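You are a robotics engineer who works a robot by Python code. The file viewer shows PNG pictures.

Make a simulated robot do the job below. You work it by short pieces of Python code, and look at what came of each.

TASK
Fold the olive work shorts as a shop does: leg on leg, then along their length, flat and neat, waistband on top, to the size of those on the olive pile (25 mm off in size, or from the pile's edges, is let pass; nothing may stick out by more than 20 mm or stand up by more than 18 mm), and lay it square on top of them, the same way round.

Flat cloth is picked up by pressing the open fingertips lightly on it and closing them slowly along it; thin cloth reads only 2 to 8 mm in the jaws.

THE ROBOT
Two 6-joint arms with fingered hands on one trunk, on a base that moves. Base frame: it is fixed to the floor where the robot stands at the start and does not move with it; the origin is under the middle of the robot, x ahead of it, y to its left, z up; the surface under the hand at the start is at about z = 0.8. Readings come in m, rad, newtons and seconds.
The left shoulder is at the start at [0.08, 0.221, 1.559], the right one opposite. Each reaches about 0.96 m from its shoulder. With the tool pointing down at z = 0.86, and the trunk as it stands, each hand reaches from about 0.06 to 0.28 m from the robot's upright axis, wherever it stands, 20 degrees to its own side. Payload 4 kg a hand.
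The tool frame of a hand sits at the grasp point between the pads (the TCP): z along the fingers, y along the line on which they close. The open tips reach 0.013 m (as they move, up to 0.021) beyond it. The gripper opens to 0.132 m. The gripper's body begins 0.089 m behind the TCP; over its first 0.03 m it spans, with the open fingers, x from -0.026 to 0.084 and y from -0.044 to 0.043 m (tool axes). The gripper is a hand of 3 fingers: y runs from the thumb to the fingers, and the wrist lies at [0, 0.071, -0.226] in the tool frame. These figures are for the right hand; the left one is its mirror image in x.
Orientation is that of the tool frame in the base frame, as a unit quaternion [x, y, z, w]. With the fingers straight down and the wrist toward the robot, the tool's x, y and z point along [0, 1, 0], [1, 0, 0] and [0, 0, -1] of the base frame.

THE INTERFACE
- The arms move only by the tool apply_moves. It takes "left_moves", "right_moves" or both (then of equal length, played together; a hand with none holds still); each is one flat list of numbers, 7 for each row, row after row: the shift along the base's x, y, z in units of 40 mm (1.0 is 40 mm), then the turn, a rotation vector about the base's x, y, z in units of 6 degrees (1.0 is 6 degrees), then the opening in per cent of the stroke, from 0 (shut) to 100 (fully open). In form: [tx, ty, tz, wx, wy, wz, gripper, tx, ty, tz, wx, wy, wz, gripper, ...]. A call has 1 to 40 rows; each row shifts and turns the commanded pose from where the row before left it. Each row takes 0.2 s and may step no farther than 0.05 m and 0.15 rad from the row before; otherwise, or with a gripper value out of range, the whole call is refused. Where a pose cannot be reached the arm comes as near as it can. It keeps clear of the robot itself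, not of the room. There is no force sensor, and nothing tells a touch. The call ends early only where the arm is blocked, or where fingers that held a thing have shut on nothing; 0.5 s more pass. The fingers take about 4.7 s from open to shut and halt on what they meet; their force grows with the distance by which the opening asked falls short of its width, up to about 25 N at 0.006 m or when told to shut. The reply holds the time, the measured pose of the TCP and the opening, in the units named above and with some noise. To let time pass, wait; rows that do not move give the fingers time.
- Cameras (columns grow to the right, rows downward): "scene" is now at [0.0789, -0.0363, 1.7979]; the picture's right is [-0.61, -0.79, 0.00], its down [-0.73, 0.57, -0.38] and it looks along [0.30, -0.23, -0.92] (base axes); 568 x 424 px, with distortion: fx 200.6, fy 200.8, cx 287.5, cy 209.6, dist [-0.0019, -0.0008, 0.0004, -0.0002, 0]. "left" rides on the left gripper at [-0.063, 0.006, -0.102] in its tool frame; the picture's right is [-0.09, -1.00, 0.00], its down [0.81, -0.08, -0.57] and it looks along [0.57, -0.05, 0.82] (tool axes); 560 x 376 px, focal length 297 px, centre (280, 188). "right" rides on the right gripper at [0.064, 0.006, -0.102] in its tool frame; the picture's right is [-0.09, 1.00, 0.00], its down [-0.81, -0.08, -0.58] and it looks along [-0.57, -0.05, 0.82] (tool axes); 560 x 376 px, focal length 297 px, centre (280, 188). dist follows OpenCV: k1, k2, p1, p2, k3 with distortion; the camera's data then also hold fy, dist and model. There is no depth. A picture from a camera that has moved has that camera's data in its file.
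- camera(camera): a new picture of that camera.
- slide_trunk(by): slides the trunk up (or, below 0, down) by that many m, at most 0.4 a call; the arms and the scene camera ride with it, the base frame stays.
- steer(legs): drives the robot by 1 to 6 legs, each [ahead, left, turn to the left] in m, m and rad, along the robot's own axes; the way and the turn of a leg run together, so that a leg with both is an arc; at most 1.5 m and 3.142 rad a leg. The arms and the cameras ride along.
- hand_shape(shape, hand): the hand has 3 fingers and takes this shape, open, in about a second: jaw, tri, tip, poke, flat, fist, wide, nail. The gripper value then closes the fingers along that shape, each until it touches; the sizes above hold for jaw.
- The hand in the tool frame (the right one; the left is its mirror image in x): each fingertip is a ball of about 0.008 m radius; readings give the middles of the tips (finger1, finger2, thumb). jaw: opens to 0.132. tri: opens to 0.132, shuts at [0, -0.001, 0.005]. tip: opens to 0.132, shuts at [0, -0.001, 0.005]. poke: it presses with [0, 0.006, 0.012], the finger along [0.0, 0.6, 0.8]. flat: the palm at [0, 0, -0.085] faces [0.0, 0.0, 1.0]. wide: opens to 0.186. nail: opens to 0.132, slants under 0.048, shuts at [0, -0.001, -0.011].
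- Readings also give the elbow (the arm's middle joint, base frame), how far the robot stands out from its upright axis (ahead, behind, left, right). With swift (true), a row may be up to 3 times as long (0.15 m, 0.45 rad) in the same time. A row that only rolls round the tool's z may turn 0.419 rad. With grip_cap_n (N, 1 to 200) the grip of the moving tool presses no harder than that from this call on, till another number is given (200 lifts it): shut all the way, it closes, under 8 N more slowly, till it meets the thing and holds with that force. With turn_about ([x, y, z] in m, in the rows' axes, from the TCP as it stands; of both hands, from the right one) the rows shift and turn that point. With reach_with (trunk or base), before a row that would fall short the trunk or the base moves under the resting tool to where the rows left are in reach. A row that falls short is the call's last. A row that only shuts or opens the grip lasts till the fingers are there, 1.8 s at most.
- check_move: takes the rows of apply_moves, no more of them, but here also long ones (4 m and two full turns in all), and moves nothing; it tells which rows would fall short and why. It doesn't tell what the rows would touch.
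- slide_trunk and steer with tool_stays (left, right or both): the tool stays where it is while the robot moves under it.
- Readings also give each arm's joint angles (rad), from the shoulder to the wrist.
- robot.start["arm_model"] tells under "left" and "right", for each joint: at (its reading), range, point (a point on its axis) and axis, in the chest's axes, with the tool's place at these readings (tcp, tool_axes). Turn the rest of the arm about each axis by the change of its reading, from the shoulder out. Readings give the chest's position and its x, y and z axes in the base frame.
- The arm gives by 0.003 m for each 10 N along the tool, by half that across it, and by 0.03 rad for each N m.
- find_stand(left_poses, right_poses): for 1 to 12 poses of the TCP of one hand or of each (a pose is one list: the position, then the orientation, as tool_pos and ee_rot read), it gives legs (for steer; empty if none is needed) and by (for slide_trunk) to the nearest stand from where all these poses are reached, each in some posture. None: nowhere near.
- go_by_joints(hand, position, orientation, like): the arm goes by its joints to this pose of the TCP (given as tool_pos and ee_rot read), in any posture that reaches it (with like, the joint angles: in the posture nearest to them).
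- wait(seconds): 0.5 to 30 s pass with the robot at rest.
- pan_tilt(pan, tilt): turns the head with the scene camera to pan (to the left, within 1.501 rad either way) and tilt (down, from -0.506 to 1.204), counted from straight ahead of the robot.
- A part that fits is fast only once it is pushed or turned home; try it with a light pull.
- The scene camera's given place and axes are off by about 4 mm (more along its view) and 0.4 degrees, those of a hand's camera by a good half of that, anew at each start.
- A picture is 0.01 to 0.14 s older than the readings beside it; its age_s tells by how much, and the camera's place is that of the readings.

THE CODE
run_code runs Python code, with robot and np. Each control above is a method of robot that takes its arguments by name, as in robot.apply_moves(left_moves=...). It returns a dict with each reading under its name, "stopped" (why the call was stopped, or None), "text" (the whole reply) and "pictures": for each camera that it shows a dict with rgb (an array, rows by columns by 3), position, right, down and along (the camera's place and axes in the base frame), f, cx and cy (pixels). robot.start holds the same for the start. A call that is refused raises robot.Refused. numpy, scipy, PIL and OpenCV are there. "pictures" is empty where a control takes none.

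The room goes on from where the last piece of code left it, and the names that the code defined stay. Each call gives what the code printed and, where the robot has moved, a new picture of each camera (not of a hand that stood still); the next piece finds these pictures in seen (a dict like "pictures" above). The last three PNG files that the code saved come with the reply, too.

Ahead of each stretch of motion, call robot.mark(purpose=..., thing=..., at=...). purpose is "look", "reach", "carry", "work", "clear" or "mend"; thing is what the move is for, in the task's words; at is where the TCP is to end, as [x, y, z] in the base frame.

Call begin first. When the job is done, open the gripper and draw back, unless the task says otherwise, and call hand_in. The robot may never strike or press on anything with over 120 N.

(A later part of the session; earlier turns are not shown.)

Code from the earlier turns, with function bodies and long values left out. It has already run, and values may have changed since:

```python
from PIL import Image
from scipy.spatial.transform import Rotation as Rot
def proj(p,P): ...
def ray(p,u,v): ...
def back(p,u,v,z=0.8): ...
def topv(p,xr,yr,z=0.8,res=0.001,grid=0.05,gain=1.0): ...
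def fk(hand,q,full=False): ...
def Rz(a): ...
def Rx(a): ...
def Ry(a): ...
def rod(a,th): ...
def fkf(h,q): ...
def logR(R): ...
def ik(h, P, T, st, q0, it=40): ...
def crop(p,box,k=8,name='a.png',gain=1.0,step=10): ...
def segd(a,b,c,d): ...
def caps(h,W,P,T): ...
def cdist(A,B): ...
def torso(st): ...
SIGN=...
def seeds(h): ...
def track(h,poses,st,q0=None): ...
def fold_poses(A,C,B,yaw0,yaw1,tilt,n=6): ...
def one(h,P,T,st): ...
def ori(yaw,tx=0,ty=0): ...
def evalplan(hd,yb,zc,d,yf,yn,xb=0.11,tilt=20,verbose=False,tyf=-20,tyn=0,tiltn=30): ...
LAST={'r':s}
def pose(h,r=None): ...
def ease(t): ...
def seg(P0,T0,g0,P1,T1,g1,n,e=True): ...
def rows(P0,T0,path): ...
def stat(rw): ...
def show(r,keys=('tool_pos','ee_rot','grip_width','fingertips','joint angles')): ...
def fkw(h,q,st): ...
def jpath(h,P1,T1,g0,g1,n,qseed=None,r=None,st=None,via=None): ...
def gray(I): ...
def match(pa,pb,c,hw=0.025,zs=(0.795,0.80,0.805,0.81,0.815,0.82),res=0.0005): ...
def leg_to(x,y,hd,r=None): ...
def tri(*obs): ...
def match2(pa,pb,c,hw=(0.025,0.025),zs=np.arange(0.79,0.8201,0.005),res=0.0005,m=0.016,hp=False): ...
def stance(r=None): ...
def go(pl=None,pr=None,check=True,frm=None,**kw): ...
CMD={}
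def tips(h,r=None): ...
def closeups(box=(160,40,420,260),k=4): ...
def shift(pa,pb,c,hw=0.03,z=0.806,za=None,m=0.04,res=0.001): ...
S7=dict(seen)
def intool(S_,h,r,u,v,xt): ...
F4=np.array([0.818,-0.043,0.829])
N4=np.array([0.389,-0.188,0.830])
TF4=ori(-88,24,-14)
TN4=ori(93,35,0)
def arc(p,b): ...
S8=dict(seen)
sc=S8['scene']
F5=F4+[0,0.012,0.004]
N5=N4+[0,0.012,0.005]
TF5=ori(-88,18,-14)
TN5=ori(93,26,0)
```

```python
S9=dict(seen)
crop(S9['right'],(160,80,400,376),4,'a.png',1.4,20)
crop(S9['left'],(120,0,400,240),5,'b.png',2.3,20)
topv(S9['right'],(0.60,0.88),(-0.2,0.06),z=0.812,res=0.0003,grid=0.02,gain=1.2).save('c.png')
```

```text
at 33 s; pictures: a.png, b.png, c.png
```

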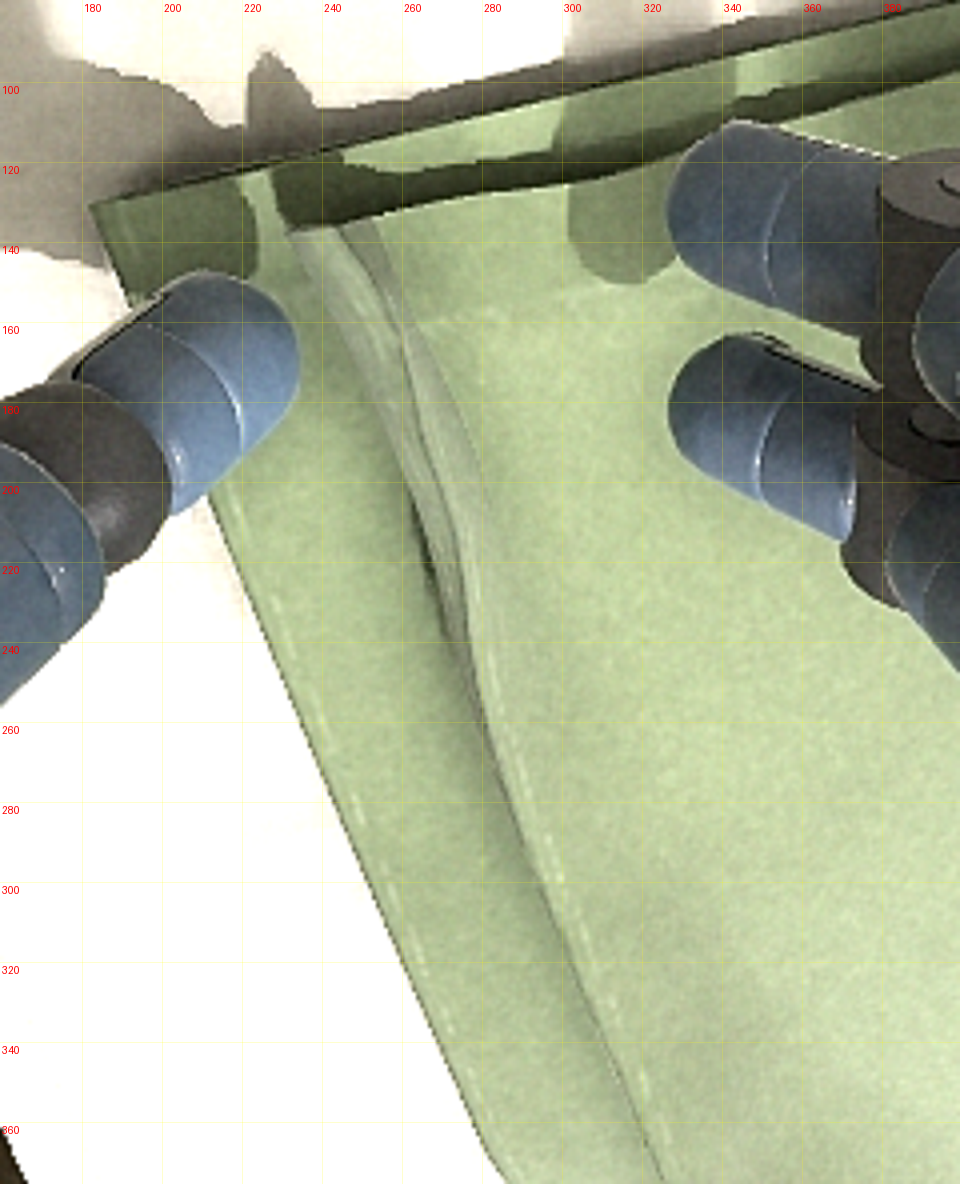

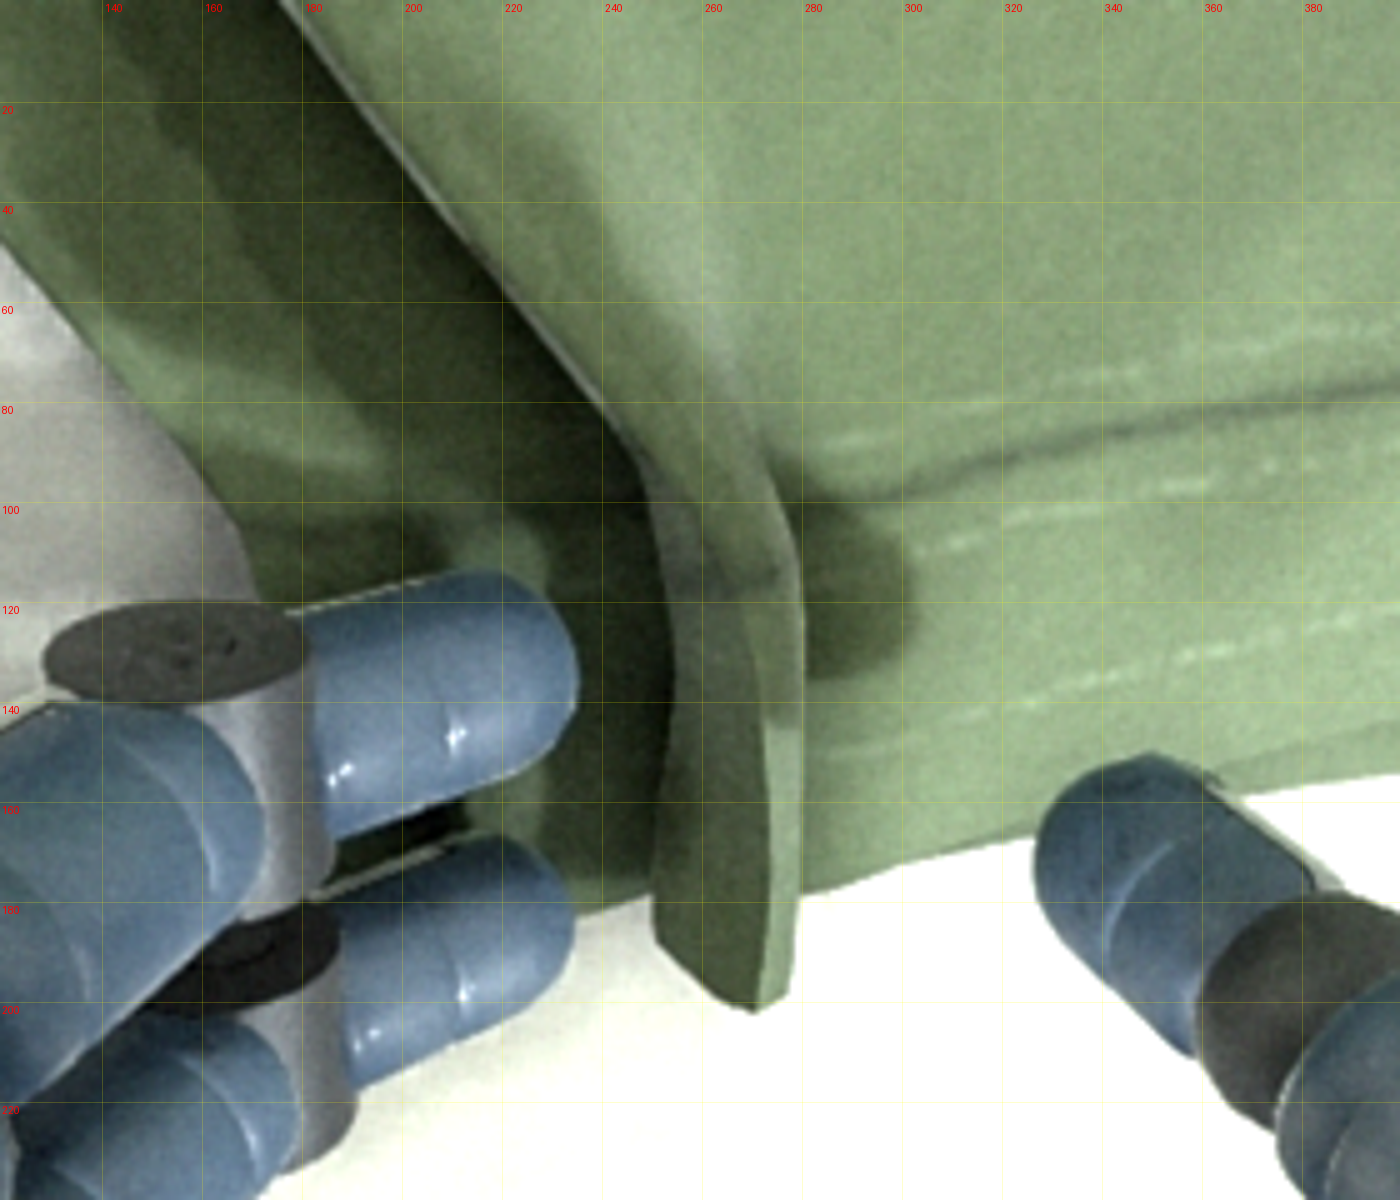

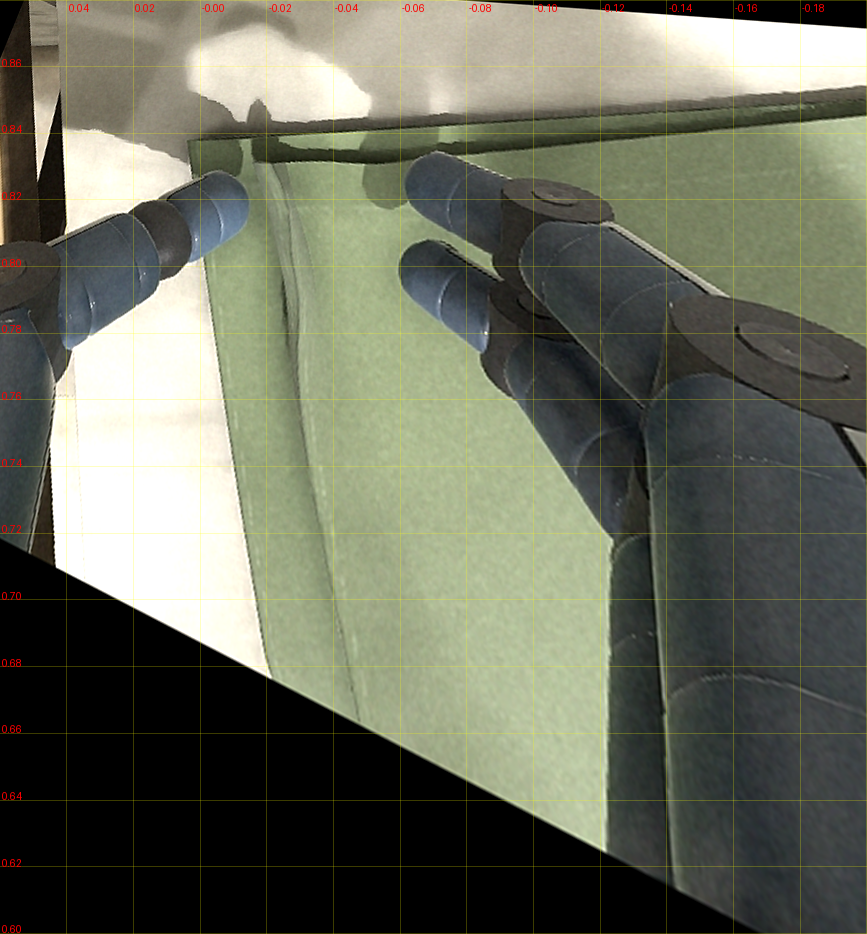

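```python
def tip_tool(which,g):
    half=(g/100*0.132+0.017)/2
    return np.array([0,half,0.005]) if which=='f' else np.array([0,-half,0.004])
def tippath(keys,which,ns):
    # keys: (tip position, T, g); returns TCP path
    out=[]
    for (A,TA,ga),(B,TB,gb),n in zip(keys[:-1],keys[1:],ns):
        for P,T,g in seg(np.array(A),TA,ga,np.array(B),TB,gb,n,False): out.append((P-T@tip_tool(which,g),T,g))
    return out
aN=N5+TN5@tip_tool('t',28); aF=F5+TF5@tip_tool('f',28); print(aN,aF)
TNs=ori(93,-12,0); TFs=ori(-88,-8,-2)
kN=[(aN,TN5,28),([0.390,-0.210,0.824],ori(93,0,0),28),([0.390,-0.198,0.8175],TNs,28),([0.388,-0.142,0.8160],TNs,28)]
kF=[(aF,TF5,28),([0.812,-0.060,0.823],ori(-88,2,-6),21),([0.810,-0.050,0.8175],TFs,14),([0.808,-0.006,0.8160],TFs,14)]
pl=tippath(kN,'t',[5,3,10]); pr=tippath(kF,'f',[5,3,10])
st=stance(); q=LAST['r']['right_joint angles']
for P,T,g in pr[::3]+pr[-1:]:
    q,e,W,mg=ik('right',P,T,st,q,80); print(np.round(P,3),np.round(q,2),round(e,4),round(cdist(caps('right',W,P,T),SIGN),3))
r=go(pl,pr,frm=dict(CMD),check='only')
```

```text
[ 0.39041202 -0.20196971  0.84321587] [ 0.81804828 -0.05818896  0.83669846]
[ 0.816 -0.032  0.832] [-0.27  0.81  0.    0.76  0.27 -1.18  2.06] 0.0 0.053
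[ 0.812 -0.036  0.828] [-0.2   0.76  0.    0.84  0.49 -1.22  1.96] 0.0 0.075
[ 0.81  -0.035  0.826] [-0.14  0.75  0.    0.83  0.71 -1.23  1.87] 0.0 0.092
[ 0.809 -0.024  0.825] [-0.13  0.76  0.    0.78  0.79 -1.2   1.83] 0.0 0.087
[ 0.808 -0.011  0.824] [-0.15  0.79  0.    0.72  0.79 -1.17  1.82] 0.0 0.074
[0.808 0.002 0.824] [-0.17  0.83  0.    0.66  0.79 -1.14  1.81] 0.0 0.062
[0.807 0.011 0.823] [-0.18  0.85  0.    0.61  0.8  -1.11  1.8 ] 0.0 0.053
left (18, np.float64(0.0056), np.float64(0.091))
right (18, np.float64(0.0044), np.float64(0.063))
every row is in reach
left fingertips at the last pose, as now bent (base frame): [[0.397, -0.089, 0.826], [0.373, -0.09, 0.826], [0.388, -0.143, 0.816]]
right fingertips at the last pose, as now bent (base frame): [[0.82, -0.014, 0.816], [0.796, -0.015, 0.815], [0.806, 0.039, 0.824]]
at 33 s; pictures: scene
```

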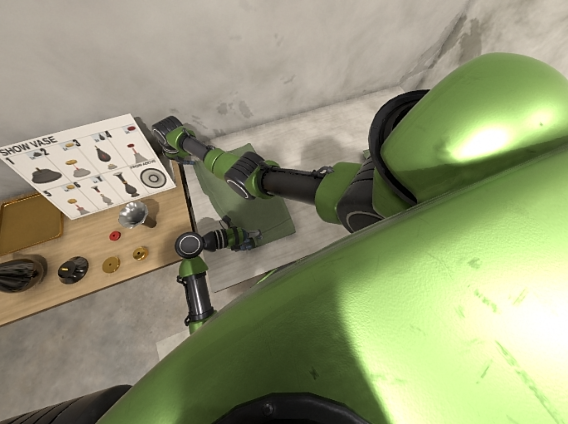

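```python
kF=[(aF,TF5,28),([0.812,-0.055,0.823],ori(-88,2,-6),28),([0.810,-0.046,0.8175],TFs,28),([0.809,-0.028,0.8165],TFs,28),([0.808,-0.006,0.8160],TFs,14)]
pr=tippath(kF,'f',[5,3,5,5])
robot.mark(purpose='work',thing='olive work shorts (stroke the corners flat)',at=pr[-1][0].tolist())
r=go(pl,pr,frm=dict(CMD)); print(tips('left'),tips('right'))
```

```text
left (18, np.float64(0.0056), np.float64(0.091))
right (18, np.float64(0.0036), np.float64(0.063))
stopped None clock 37.6 base [0.0933, -0.2325, 0.343] chest [0.0981, -0.2314, 1.3307]
left [0.3861, -0.1165, 0.8259] [-0.026, 0.994, 0.104, 0.002] 0.0362 [[-0.0125, 0.0249, 0.0048], [0.0123, 0.0265, 0.0048], [0.0005, -0.0269, 0.0041]] [-0.674, -0.166, 0.0, 2.168, 0.457, -1.772, 2.093]
right [0.8081, 0.0107, 0.823] [0.997, 0.017, 0.02, -0.069] 0.0185 [[0.0119, 0.0156, 0.0046], [-0.0117, 0.0158, 0.0049], [-0.0002, -0.0167, 0.0032]] [-0.18, 0.843, 0.0, 0.639, 0.791, -1.117, 1.817]
[[0.3973, -0.0905, 0.8265], [0.3724, -0.0902, 0.8266], [0.387, -0.142, 0.8163]] [[0.8207, -0.0037, 0.8168], [0.7972, -0.0046, 0.8155], [0.8074, 0.0277, 0.8221]]
at 38 s; pictures: scene, right, left
```

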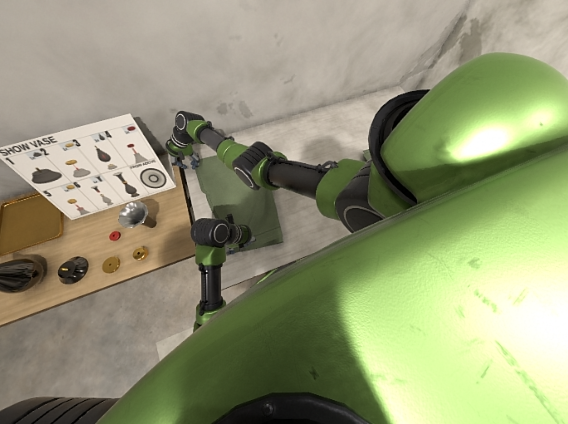

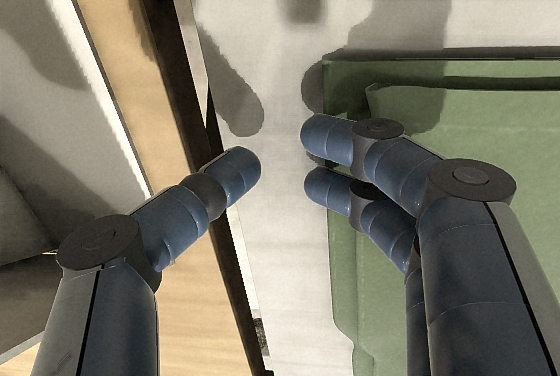

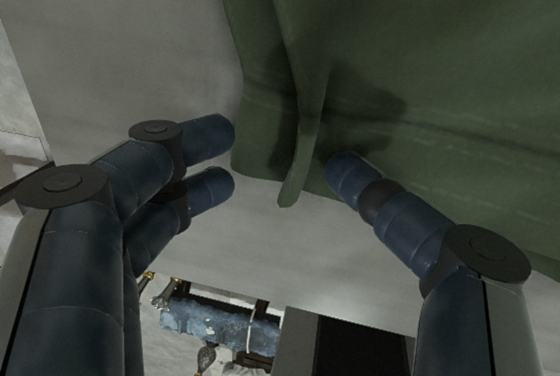

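```python
S10=dict(seen)
crop(S10['left'],(180,0,440,240),5,'a.png',2.3,20)
topv(S10['right'],(0.55,0.88),(-0.2,0.08),z=0.812,res=0.0003,grid=0.02,gain=1.2).save('b.png')
A=topv(S9['scene'],(0.3,0.95),(-0.5,0.1),z=0.812,res=0.0008,gain=1.4);B=topv(S10['scene'],(0.3,0.95),(-0.5,0.1),z=0.812,res=0.0008,gain=1.4)
I=Image.new('RGB',(A.width*2,A.height));I.paste(A,(0,0));I.paste(B,(A.width,0));I.save('c.png')
```

```text
at 38 s; pictures: a.png, b.png, c.png
```

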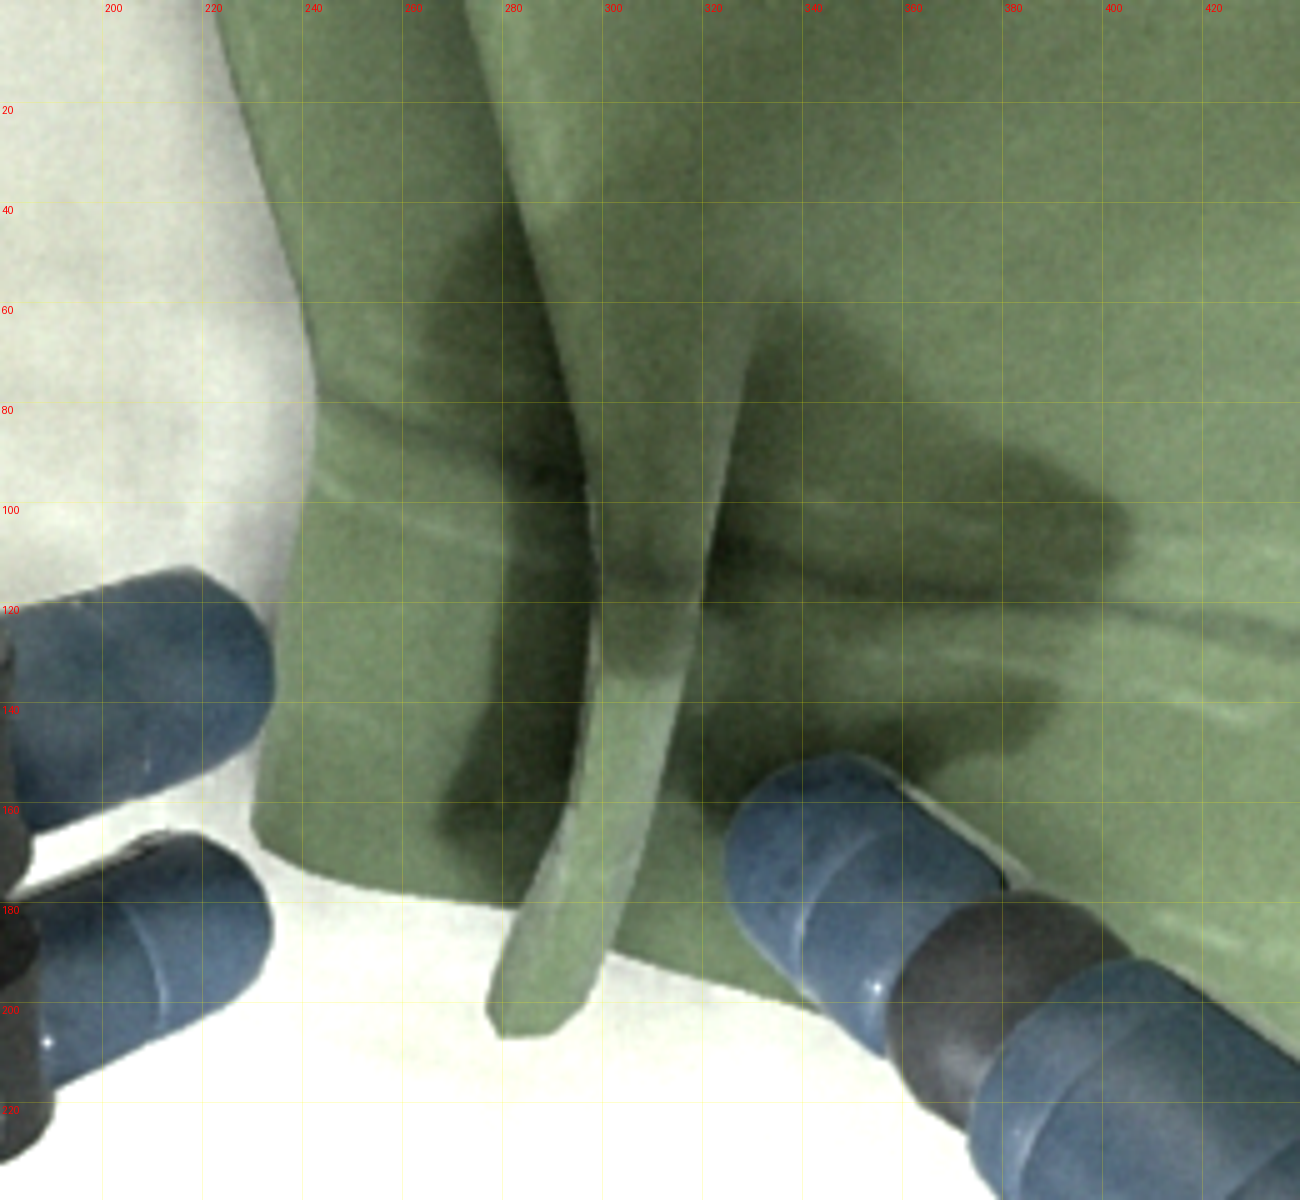

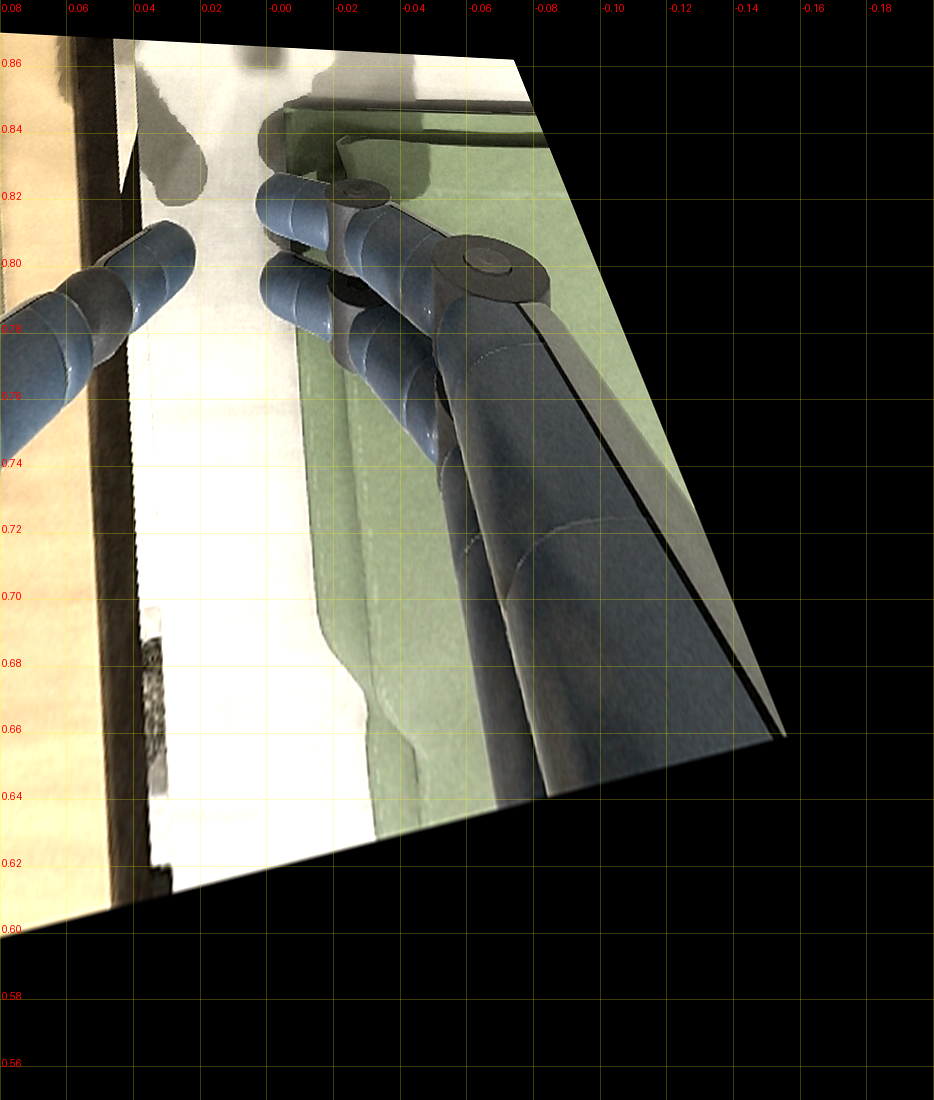

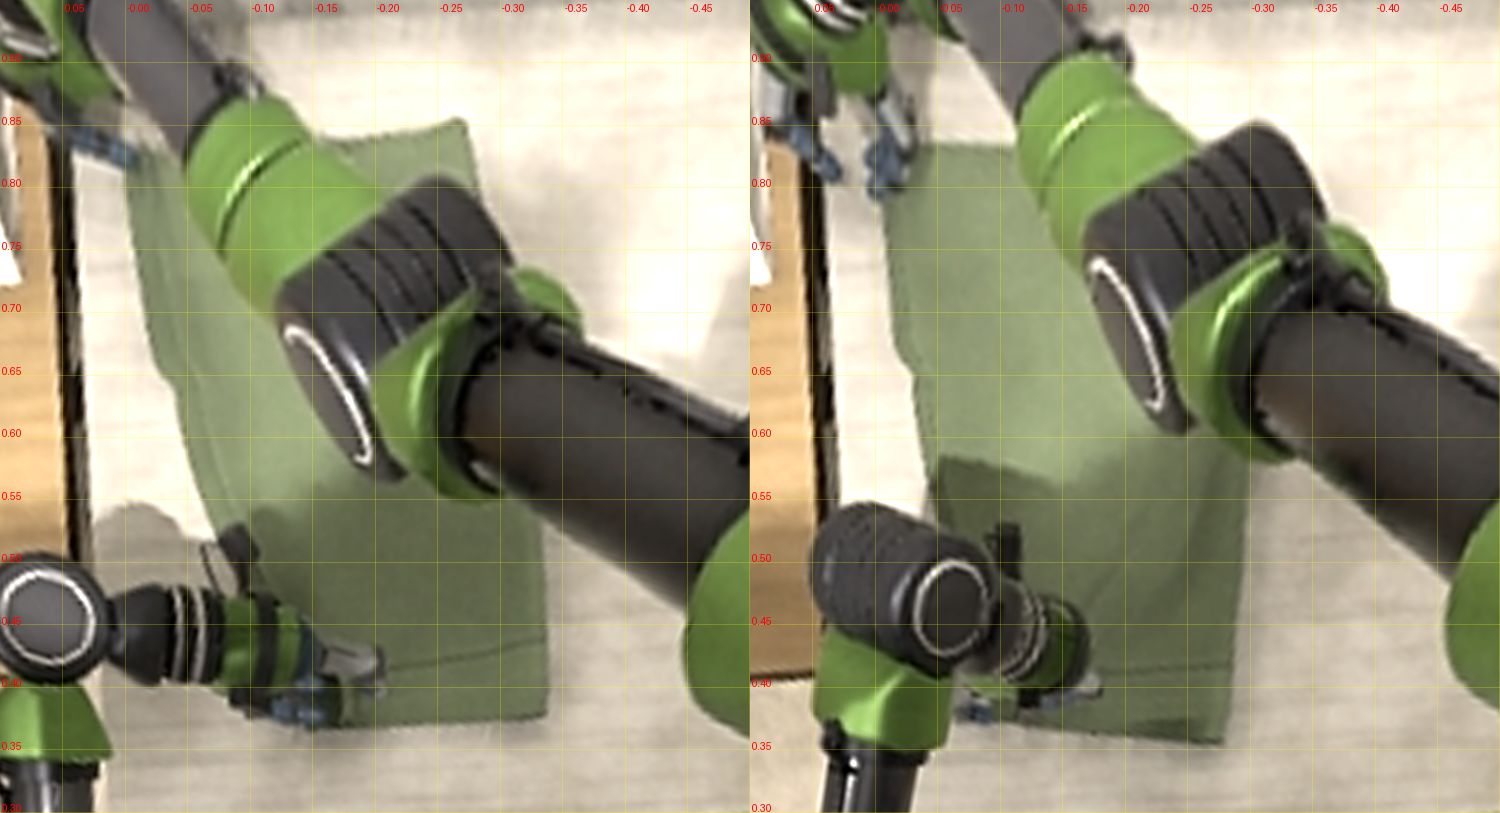

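```python
p=S10['left']; print(p['position'])
for nm,(u,v) in dict(lowcorner=(231,168),lowseam=(243,78),lowedge=(283,181),flapbase=(302,190),seambase=(325,110)).items(): print(nm,np.round(back(p,u,v,0.811),4))
for z in(0.825,0.83,0.835,0.84,0.845): print(z,'corner',np.round(back(p,280,206,z),4),'seamtop',np.round(back(p,299,113,z),4),np.round(back(p,320,115,z),4))
p=S9['left']
for nm,(u,v) in dict(lowseam=(170,104),seambase=(290,100),edge=(280,178)).items(): print(nm,np.round(back(p,u,v,0.811),4))
for z in(0.825,0.83,0.835,0.84,0.845): print(z,'corner',np.round(back(p,271,201,z),4),'seamtop',np.round(back(p,272,113,z),4),np.round(back(p,253,117,z),4))
```

```text
[ 0.4488 -0.1288  0.927 ]
lowcorner [ 0.3721 -0.0914  0.811 ]
lowseam [ 0.4148 -0.0941  0.811 ]
lowedge [ 0.3719 -0.1171  0.811 ]
flapbase [ 0.3695 -0.1267  0.811 ]
seambase [ 0.4093 -0.1283  0.811 ]
0.825 corner [ 0.3681 -0.1192  0.825 ] seamtop [ 0.411  -0.1197  0.825 ] [ 0.4119 -0.1271  0.825 ]
0.83 corner [ 0.372  -0.1197  0.83  ] seamtop [ 0.4128 -0.1201  0.83  ] [ 0.4137 -0.1272  0.83  ]
0.835 corner [ 0.376  -0.1201  0.835 ] seamtop [ 0.4147 -0.1206  0.835 ] [ 0.4155 -0.1273  0.835 ]
0.84 corner [ 0.3799 -0.1206  0.84  ] seamtop [ 0.4165 -0.121   0.84  ] [ 0.4173 -0.1274  0.84  ]
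0.845 corner [ 0.3839 -0.1211  0.845 ] seamtop [ 0.4184 -0.1215  0.845 ] [ 0.4191 -0.1274  0.845 ]
lowseam [ 0.4079 -0.1392  0.811 ]
seambase [ 0.4087 -0.1895  0.811 ]
edge [ 0.3672 -0.1914  0.811 ]
0.825 corner [ 0.3649 -0.1801  0.825 ] seamtop [ 0.409  -0.1741  0.825 ] [ 0.4077 -0.1664  0.825 ]
0.83 corner [ 0.3693 -0.1771  0.83  ] seamtop [ 0.4111 -0.1715  0.83  ] [ 0.4099 -0.1642  0.83  ]
0.835 corner [ 0.3737 -0.1742  0.835 ] seamtop [ 0.4132 -0.1688  0.835 ] [ 0.4121 -0.1619  0.835 ]
0.84 corner [ 0.3781 -0.1712  0.84  ] seamtop [ 0.4154 -0.1662  0.84  ] [ 0.4143 -0.1597  0.84  ]
0.845 corner [ 0.3825 -0.1683  0.845 ] seamtop [ 0.4175 -0.1635  0.845 ] [ 0.4165 -0.1574  0.845 ]
at 38 s; pictures: none, as the robot has not moved
```

```python
PL,TL=CMD['left']; aN=PL+TL@tip_tool('t',28)
kN=[(aN,TL,28),([0.390,-0.143,0.826],TL,28),([0.392,-0.137,0.831],TL,28),([0.393,-0.125,0.8325],TL,28),([0.394,-0.114,0.829],TL,28),([0.394,-0.108,0.821],TL,28),([0.394,-0.107,0.8125],TL,28),([0.394,-0.107,0.8125],TL,28)]
pl=tippath(kN,'t',[2,1,2,2,2,3,4])
PR,TR=CMD['right']
F6=np.array([0.80,-0.01,0.875]); F7=np.array([0.76,-0.14,0.99]); TF7=ori(-80,0,-24)
pr=seg(PR,TR,14,F6,ori(-88,-4,-8),26,4,False)+seg(F6,ori(-88,-4,-8),26,F7,TF7,70,12)
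robot.mark(purpose='mend',thing='olive work shorts (flatten the waist corner)',at=pl[-1][0].tolist())
r=go(pl,pr,frm=dict(CMD)); print(tips('left'))
```

```text
left (16, np.float64(0.0081), np.float64(0.0))
right (16, np.float64(0.0192), np.float64(0.035))
stopped None clock 41.4 base [0.0933, -0.2325, 0.343] chest [0.0975, -0.2314, 1.3307]
left [0.3921, -0.0818, 0.8235] [-0.026, 0.994, 0.104, 0.002] 0.0372 [[-0.0125, 0.0249, 0.0048], [0.0123, 0.0265, 0.0048], [0.0005, -0.0269, 0.0041]] [-0.557, -0.178, 0.0, 2.171, 0.483, -1.812, 1.991]
right [0.7598, -0.1405, 0.9901] [0.974, 0.085, 0.209, 0.017] 0.0917 [[0.0114, 0.0534, 0.005], [-0.0119, 0.0539, 0.0051], [0.0009, -0.0551, 0.0038]] [-0.093, 0.44, 0.0, 1.85, 0.51, -1.709, 1.906]
[[0.4033, -0.0558, 0.8241], [0.3784, -0.0555, 0.8242], [0.393, -0.1073, 0.8139]]
at 41 s; pictures: scene, right, left
```

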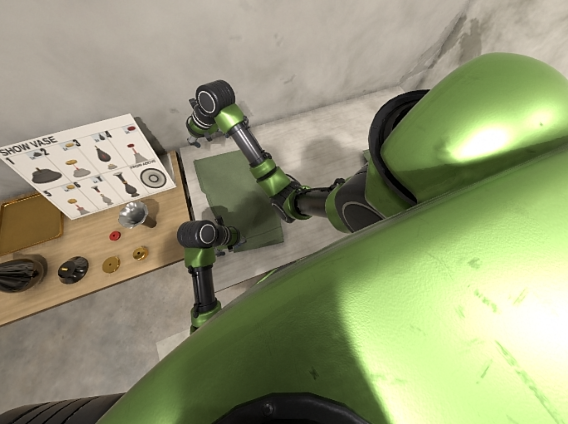

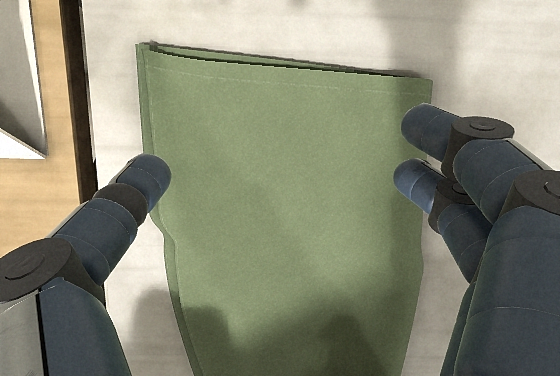

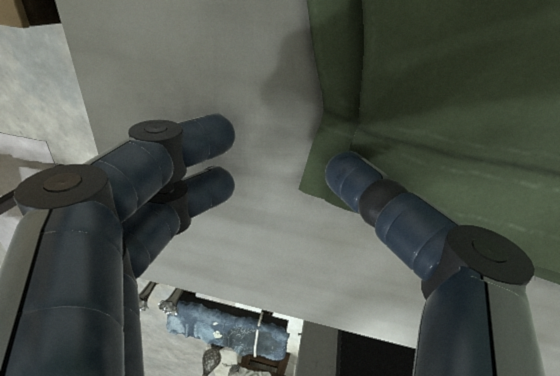

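```python
S11=dict(seen)
topv(S11['right'],(0.45,0.90),(-0.38,0.08),z=0.811,res=0.0004,grid=0.02,gain=1.1).save('a.png')
crop(S11['left'],(260,0,560,300),4,'b.png',2.3,20)
topv(S11['scene'],(0.3,0.95),(-0.5,0.1),z=0.812,res=0.0008,gain=1.4).save('c.png')
```

```text
at 41 s; pictures: a.png, b.png, c.png
```

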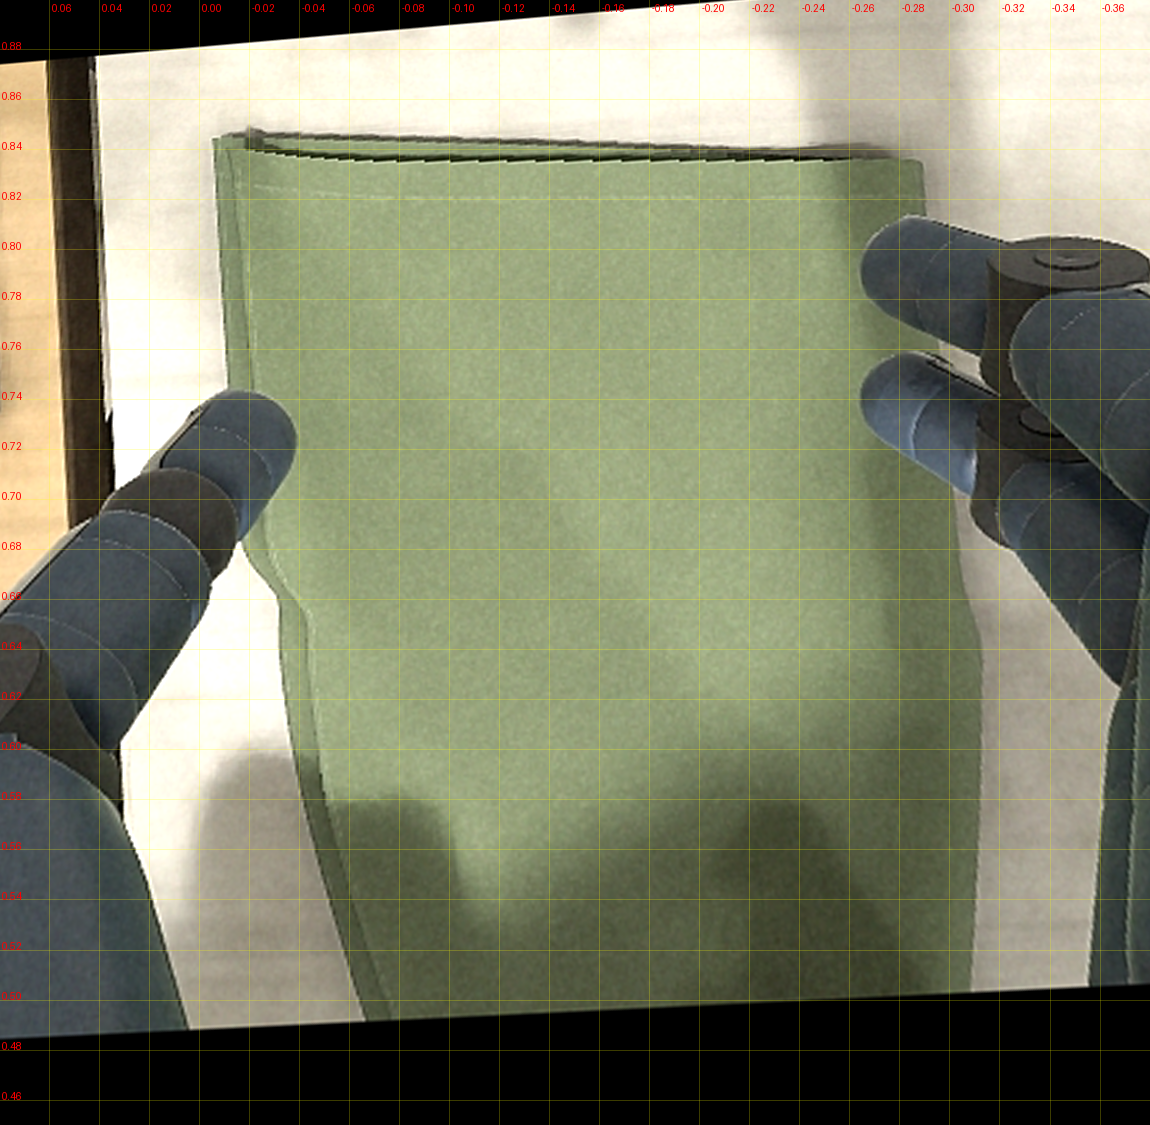

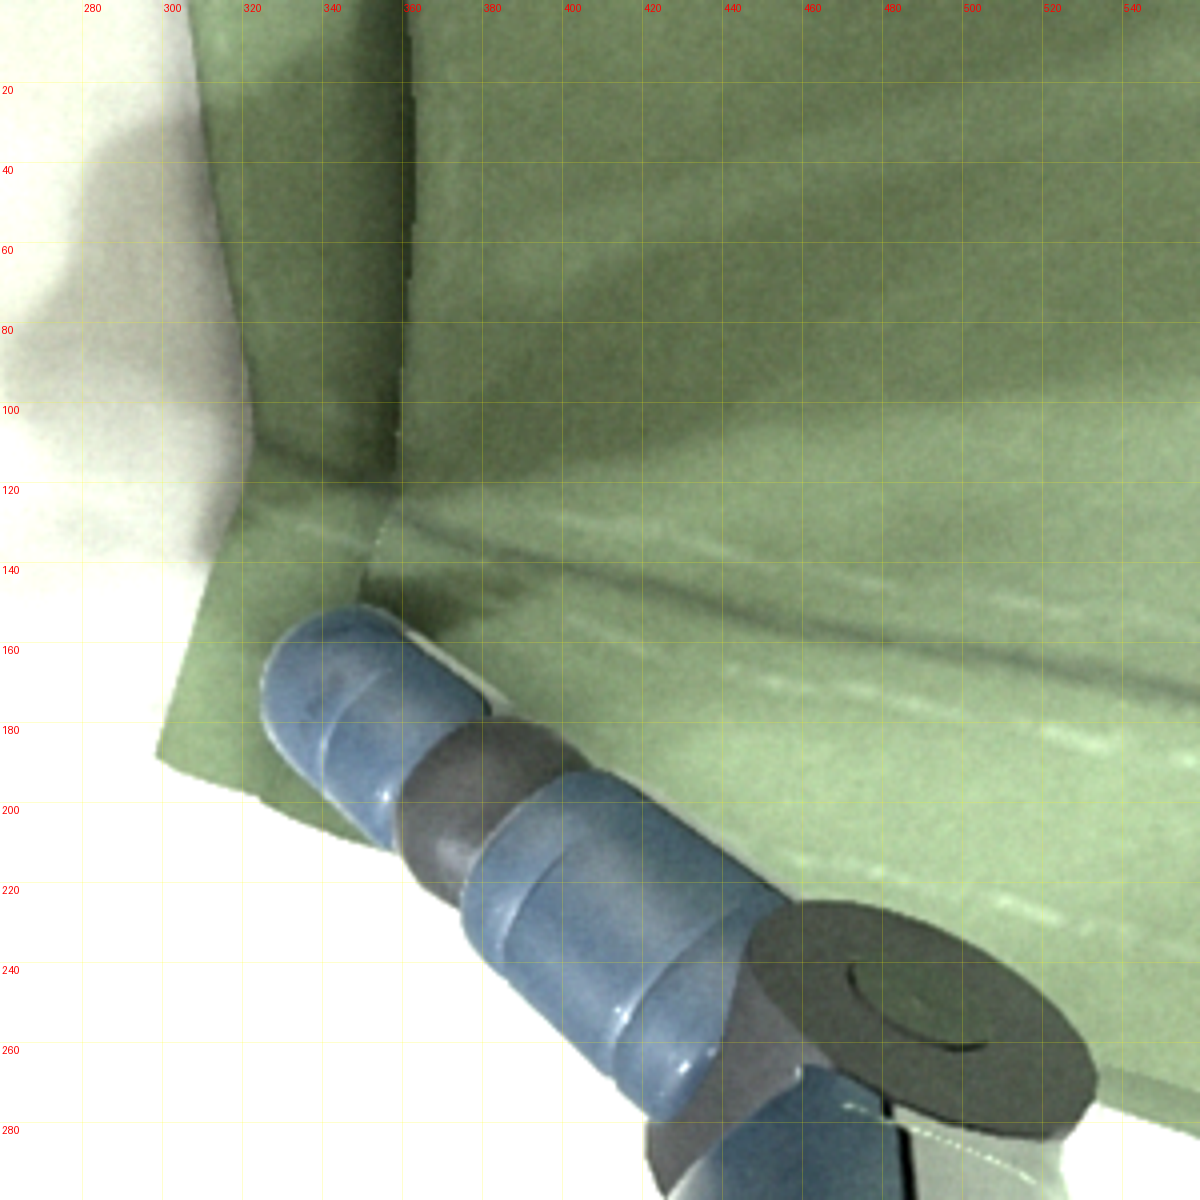

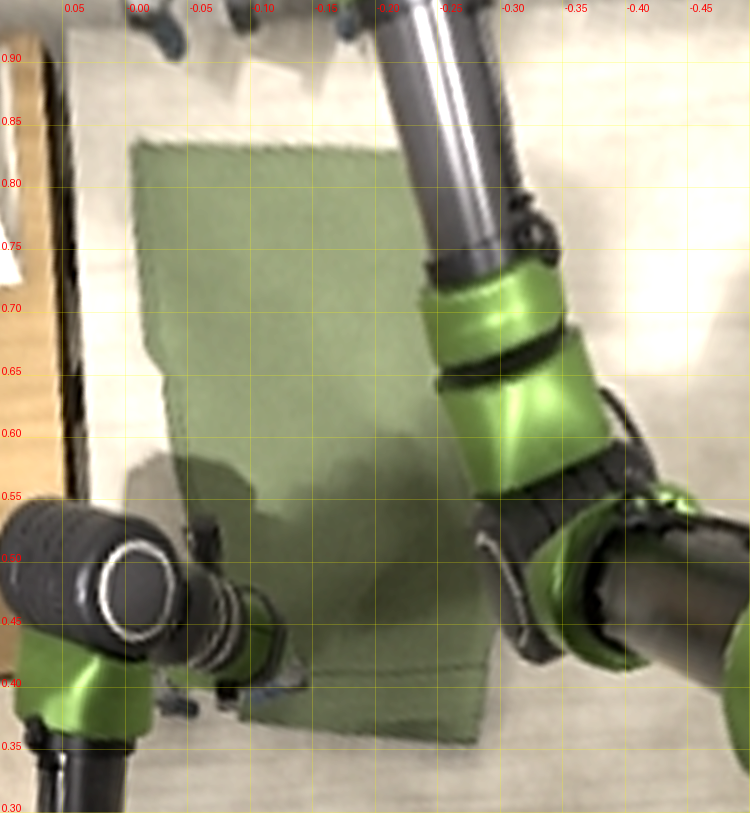

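```python
ANG=np.radians(4.2); U=np.array([np.sin(ANG),-np.cos(ANG),0]); V=np.array([np.cos(ANG),np.sin(ANG),0])  # U: waist->fold on the pile, V: near->far
FOLD0=np.array([0.350,-0.969,0.83])
def lay_ori(tilt,lean=0,dyaw=0):
    return Rot.from_rotvec(V*np.radians(tilt)).as_matrix()@Rot.from_rotvec(-U*np.radians(lean)).as_matrix()@ori(94.2+dyaw)
print(lay_ori(30)[:,2],lay_ori(0,-20)[:,2])
LAY=[(0.40,0.29,0),(0.27,0.21,12),(0.15,0.145,22),(0.07,0.08,30),(0.025,0.03,36)]
def laypose(h,back_,hh,tilt,lean=0): return FOLD0+V*(0.24 if h=='left' else 0.04)-U*back_+[0,0,hh],lay_ori(tilt,lean)
def vase_clear(st,hl=0.29,hw=0.27,rc=0.14):
    d=Rz(-st[2])[:2,:2]@(np.array([-0.095,-1.02])-np.array(st[:2])); q=np.maximum(np.abs(d)-[hl-rc,hw-rc],0)
    front=max((Rz(st[2])[:2,:2]@np.array([a*(hl-rc),b*(hw-rc)]))[0] for a in(1,-1) for b in(1,-1))+rc+st[0]
    return round(float(np.linalg.norm(q)-rc-0.17),3),round(float(front),3)
def evallay(st,leans=(0,0,0,0,0),verbose=False):
    q={'left':None,'right':None}; m=dict(mg=9,aa=9,el=9)
    for (b_,hh,t),ln in zip(LAY[::-1],leans[::-1]):
        C={}
        for h in q:
            P,T=laypose(h,b_,hh,t,ln); r_=None
            for sd in([q[h]] if q[h] is not None else seeds(h)):
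                qq,e,W,mg=ik(h,P,T,st,sd,30)
                if e<2e-3: r_=qq;break
            if r_ is None: return 'fail %s %.2f'%(h,hh)
            q[h]=r_; C[h]=caps(h,W,P,T); m['mg']=min(m['mg'],mg); m['el']=min(m['el'],r_[3])
        m['aa']=min(m['aa'],cdist(C['left'],C['right']))
        if verbose: print(hh,np.round(q['left'],2),np.round(q['right'],2),round(cdist(C['left'],C['right']),3))
    return {k:round(float(v),3) for k,v in m.items()}
for hd in(-35,-50,-65):
  for zc in(1.35,1.42,1.5):
    for xb,yb in((0.11,-0.5),(0.14,-0.53)):
        st=(xb,yb,np.radians(hd),zc); print(hd,zc,xb,yb,vase_clear(st),evallay(st),'|',evallay(st,(-15,-15,-12,-6,0)))
```

```text
[-0.0366191   0.49865724 -0.8660254 ] [ 0.34110164  0.02504894 -0.93969262]
-35 1.35 0.11 -0.5 (0.104, 0.447) fail left 0.03 | fail left 0.03
-35 1.35 0.14 -0.53 (0.096, 0.477) fail right 0.08 | fail right 0.14
-35 1.42 0.11 -0.5 (0.104, 0.447) fail left 0.03 | fail left 0.03
-35 1.42 0.14 -0.53 (0.096, 0.477) fail left 0.03 | fail left 0.03
-35 1.5 0.11 -0.5 (0.104, 0.447) fail left 0.03 | fail left 0.03
-35 1.5 0.14 -0.53 (0.096, 0.477) fail left 0.03 | fail left 0.03
-50 1.35 0.11 -0.5 (0.07, 0.446) fail right 0.14 | fail right 0.14
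-50 1.35 0.14 -0.53 (0.062, 0.476) fail right 0.08 | fail right 0.14
-50 1.42 0.11 -0.5 (0.07, 0.446) fail right 0.21 | fail right 0.21
-50 1.42 0.14 -0.53 (0.062, 0.476) fail right 0.14 | fail right 0.21
-50 1.5 0.11 -0.5 (0.07, 0.446) fail left 0.03 | fail left 0.03
-50 1.5 0.14 -0.53 (0.062, 0.476) fail left 0.03 | fail left 0.03
-65 1.35 0.11 -0.5 (0.052, 0.431) fail left 0.14 | fail left 0.21
-65 1.35 0.14 -0.53 (0.039, 0.461) fail left 0.14 | fail left 0.14
-65 1.42 0.11 -0.5 (0.052, 0.431) fail left 0.21 | fail right 0.21
-65 1.42 0.14 -0.53 (0.039, 0.461) fail left 0.21 | fail left 0.21
-65 1.5 0.11 -0.5 (0.052, 0.431) fail left 0.29 | fail left 0.29
-65 1.5 0.14 -0.53 (0.039, 0.461) fail right 0.21 | fail left 0.29
at 41 s; pictures: none, as the robot has not moved
```

```python
LAY=[(0.33,0.27,0),(0.24,0.19,10),(0.15,0.135,18),(0.07,0.07,26),(0.025,0.03,32)]
def evallay(st,leans,verbose=False,dy=(0,0,0,0,0)):
    q={'left':None,'right':None}; m=dict(mg=9,aa=9,el=9,tor=9)
    for (b_,hh,t),ln,d_ in zip(LAY[::-1],leans[::-1],dy[::-1]):
        C={}
        for h in q:
            P,T=laypose(h,b_,hh,t,ln if h=='right' else ln*0.5); r_=None
            if h=='right': T=Rz(np.radians(d_))@T
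            for sd in([q[h]] if q[h] is not None else seeds(h)):
                qq,e,W,mg=ik(h,P,T,st,sd,30)
                if e<2e-3: r_=qq;break
            if r_ is None: return 'fail %s %.2f'%(h,hh)
            q[h]=r_; C[h]=caps(h,W,P,T); m['mg']=min(m['mg'],mg); m['el']=min(m['el'],r_[3])
        m['aa']=min(m['aa'],cdist(C['left'],C['right'])); m['tor']=min(m['tor'],cdist(C['right'][2:],torso(st)))
        if verbose: print(hh,np.round(q['left'],2),np.round(q['right'],2),round(cdist(C['left'],C['right']),3))
    return {k:round(float(v),3) for k,v in m.items()}
for hd in(-40,-48,-56):
  for zc in(1.36,1.41,1.46):
    for xb,yb in((0.08,-0.54),(0.11,-0.5),(0.11,-0.54)):
        st=(xb,yb,np.radians(hd),zc); print(hd,zc,xb,yb,vase_clear(st),evallay(st,(-25,-25,-20,-10,-4),dy=(12,12,10,6,3)))
```

```text
-40 1.36 0.08 -0.54 (0.041, 0.418) fail left 0.27
-40 1.36 0.11 -0.5 (0.091, 0.448) fail right 0.19
-40 1.36 0.11 -0.54 (0.059, 0.448) fail right 0.19
-40 1.41 0.08 -0.54 (0.041, 0.418) fail right 0.27
-40 1.41 0.11 -0.5 (0.091, 0.448) fail left 0.03
-40 1.41 0.11 -0.54 (0.059, 0.448) fail left 0.27
-40 1.46 0.08 -0.54 (0.041, 0.418) fail left 0.03
-40 1.46 0.11 -0.5 (0.091, 0.448) fail left 0.03
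-40 1.46 0.11 -0.54 (0.059, 0.448) fail left 0.03
-48 1.36 0.08 -0.54 (0.023, 0.417) fail left 0.27
-48 1.36 0.11 -0.5 (0.073, 0.447) fail left 0.27
-48 1.36 0.11 -0.54 (0.04, 0.447) fail left 0.27
-48 1.41 0.08 -0.54 (0.023, 0.417) fail left 0.27
-48 1.41 0.11 -0.5 (0.073, 0.447) fail left 0.27
-48 1.41 0.11 -0.54 (0.04, 0.447) fail left 0.27
-48 1.46 0.08 -0.54 (0.023, 0.417) fail left 0.27
-48 1.46 0.11 -0.5 (0.073, 0.447) fail left 0.03
-48 1.46 0.11 -0.54 (0.04, 0.447) fail left 0.27
-56 1.36 0.08 -0.54 (0.011, 0.412) fail left 0.19
-56 1.36 0.11 -0.5 (0.06, 0.442) fail left 0.27
-56 1.36 0.11 -0.54 (0.026, 0.442) fail left 0.19
-56 1.41 0.08 -0.54 (0.011, 0.412) fail left 0.27
-56 1.41 0.11 -0.5 (0.06, 0.442) fail left 0.27
-56 1.41 0.11 -0.54 (0.026, 0.442) fail left 0.27
-56 1.46 0.08 -0.54 (0.011, 0.412) fail left 0.27
-56 1.46 0.11 -0.5 (0.06, 0.442) fail left 0.27
-56 1.46 0.11 -0.54 (0.026, 0.442) fail left 0.27
at 41 s; pictures: none, as the robot has not moved
```

```python
L1=[(0.35,0.275,0),(0.25,0.19,8),(0.16,0.135,16)]; L2=[(0.16,0.135,16),(0.07,0.07,26),(0.025,0.03,32),(0.0,0.03,32)]
for hd in(-38,-45,-52):
  for xb,yb in((0.11,-0.5),(0.11,-0.53),(0.13,-0.52)):
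    LAY=L1; a=[(z,evallay((xb,yb,np.radians(hd),z),(-15,-15,-15),dy=(6,6,6))) for z in(1.5,1.56)]
    LAY=L2; b=[(z,evallay((xb,yb,np.radians(hd),z),(-15,-8,0,0),dy=(6,3,0,0))) for z in(1.34,1.39)]
    print(hd,xb,yb,vase_clear((xb,yb,np.radians(hd),0)));print('   ',a);print('   ',b)
```

```text
-38 0.11 -0.5 (0.096, 0.448)
    [(1.5, 'fail right 0.28'), (1.56, 'fail right 0.28')]
    [(1.34, 'fail left 0.03'), (1.39, 'fail left 0.03')]
-38 0.11 -0.53 (0.072, 0.448)
    [(1.5, 'fail right 0.28'), (1.56, 'fail right 0.28')]
    [(1.34, 'fail right 0.14'), (1.39, 'fail left 0.03')]
-38 0.13 -0.52 (0.093, 0.468)
    [(1.5, 'fail right 0.28'), (1.56, 'fail right 0.28')]
    [(1.34, 'fail right 0.14'), (1.39, 'fail left 0.03')]
-45 0.11 -0.5 (0.08, 0.448)
    [(1.5, 'fail right 0.28'), (1.56, {'mg': 0.036, 'aa': 0.055, 'el': 1.512, 'tor': -0.041})]
    [(1.34, {'mg': 0.016, 'aa': 0.08, 'el': 0.503, 'tor': 0.025}), (1.39, 'fail left 0.03')]
-45 0.11 -0.53 (0.055, 0.448)
    [(1.5, 'fail right 0.28'), (1.56, 'fail right 0.28')]
    [(1.34, 'fail right 0.14'), (1.39, {'mg': 0.151, 'aa': 0.079, 'el': 0.6, 'tor': 0.013})]
-45 0.13 -0.52 (0.075, 0.468)
    [(1.5, 'fail left 0.28'), (1.56, 'fail right 0.28')]
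    [(1.34, {'mg': 0.0, 'aa': 0.081, 'el': 0.813, 'tor': 0.017}), (1.39, {'mg': 0.16, 'aa': 0.081, 'el': 0.587, 'tor': 0.014})]
-52 0.11 -0.5 (0.066, 0.445)
    [(1.5, 'fail right 0.28'), (1.56, {'mg': 0.082, 'aa': 0.043, 'el': 1.61, 'tor': -0.049})]
    [(1.34, {'mg': 0.037, 'aa': 0.08, 'el': 0.834, 'tor': 0.025}), (1.39, {'mg': 0.188, 'aa': 0.08, 'el': 0.618, 'tor': 0.016})]
-52 0.11 -0.53 (0.041, 0.445)
    [(1.5, 'fail left 0.28'), (1.56, {'mg': 0.036, 'aa': 0.012, 'el': 1.691, 'tor': -0.061})]
    [(1.34, {'mg': 0.014, 'aa': 0.079, 'el': 1.033, 'tor': 0.016}), (1.39, {'mg': 0.165, 'aa': 0.079, 'el': 0.877, 'tor': 0.011})]
-52 0.13 -0.52 (0.06, 0.465)
    [(1.5, 'fail left 0.28'), (1.56, {'mg': 0.03, 'aa': 0.031, 'el': 1.696, 'tor': -0.058})]
    [(1.34, {'mg': 0.013, 'aa': 0.081, 'el': 1.027, 'tor': 0.016}), (1.39, {'mg': 0.17, 'aa': 0.081, 'el': 0.869, 'tor': 0.012})]
at 41 s; pictures: none, as the robot has not moved
```

```python
PL,TL=CMD['left']
N8=PL+[0.004,0.0,0.055]
pl=seg(PL,TL,28,PL+[0,0,0.02],TL,28,3,False)+seg(PL+[0,0,0.02],TL,28,N8,ori(100,-6,0),38,3,False)
robot.mark(purpose='clear',thing='olive work shorts (waist corner)',at=N8.tolist())
r=go(pl,None,frm=dict(CMD))
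c=robot.camera(camera='left')['pictures']['left']; crop(c,(200,40,460,280),5,'a.png',2.3,20)
```

```text
left (6, np.float64(0.0117), np.float64(0.054))
stopped None clock 43.1 base [0.0933, -0.2325, 0.343] chest [0.0978, -0.2315, 1.3307]
left [0.3955, -0.0818, 0.8776] [-0.085, 0.995, 0.054, 0.006] 0.0499 [[-0.0124, 0.0326, 0.0048], [0.0123, 0.0327, 0.0051], [-0.0006, -0.0339, 0.0042]] [-0.485, -0.147, 0.0, 2.302, 0.583, -1.874, 2.131]
right [0.7594, -0.1405, 0.9903] [0.974, 0.085, 0.209, 0.017] 0.0917 [[0.0114, 0.0534, 0.005], [-0.0119, 0.0539, 0.0051], [0.0009, -0.0551, 0.0038]] [-0.093, 0.44, 0.0, 1.852, 0.51, -1.71, 1.908]
at 43 s; pictures: scene, left, a.png
```

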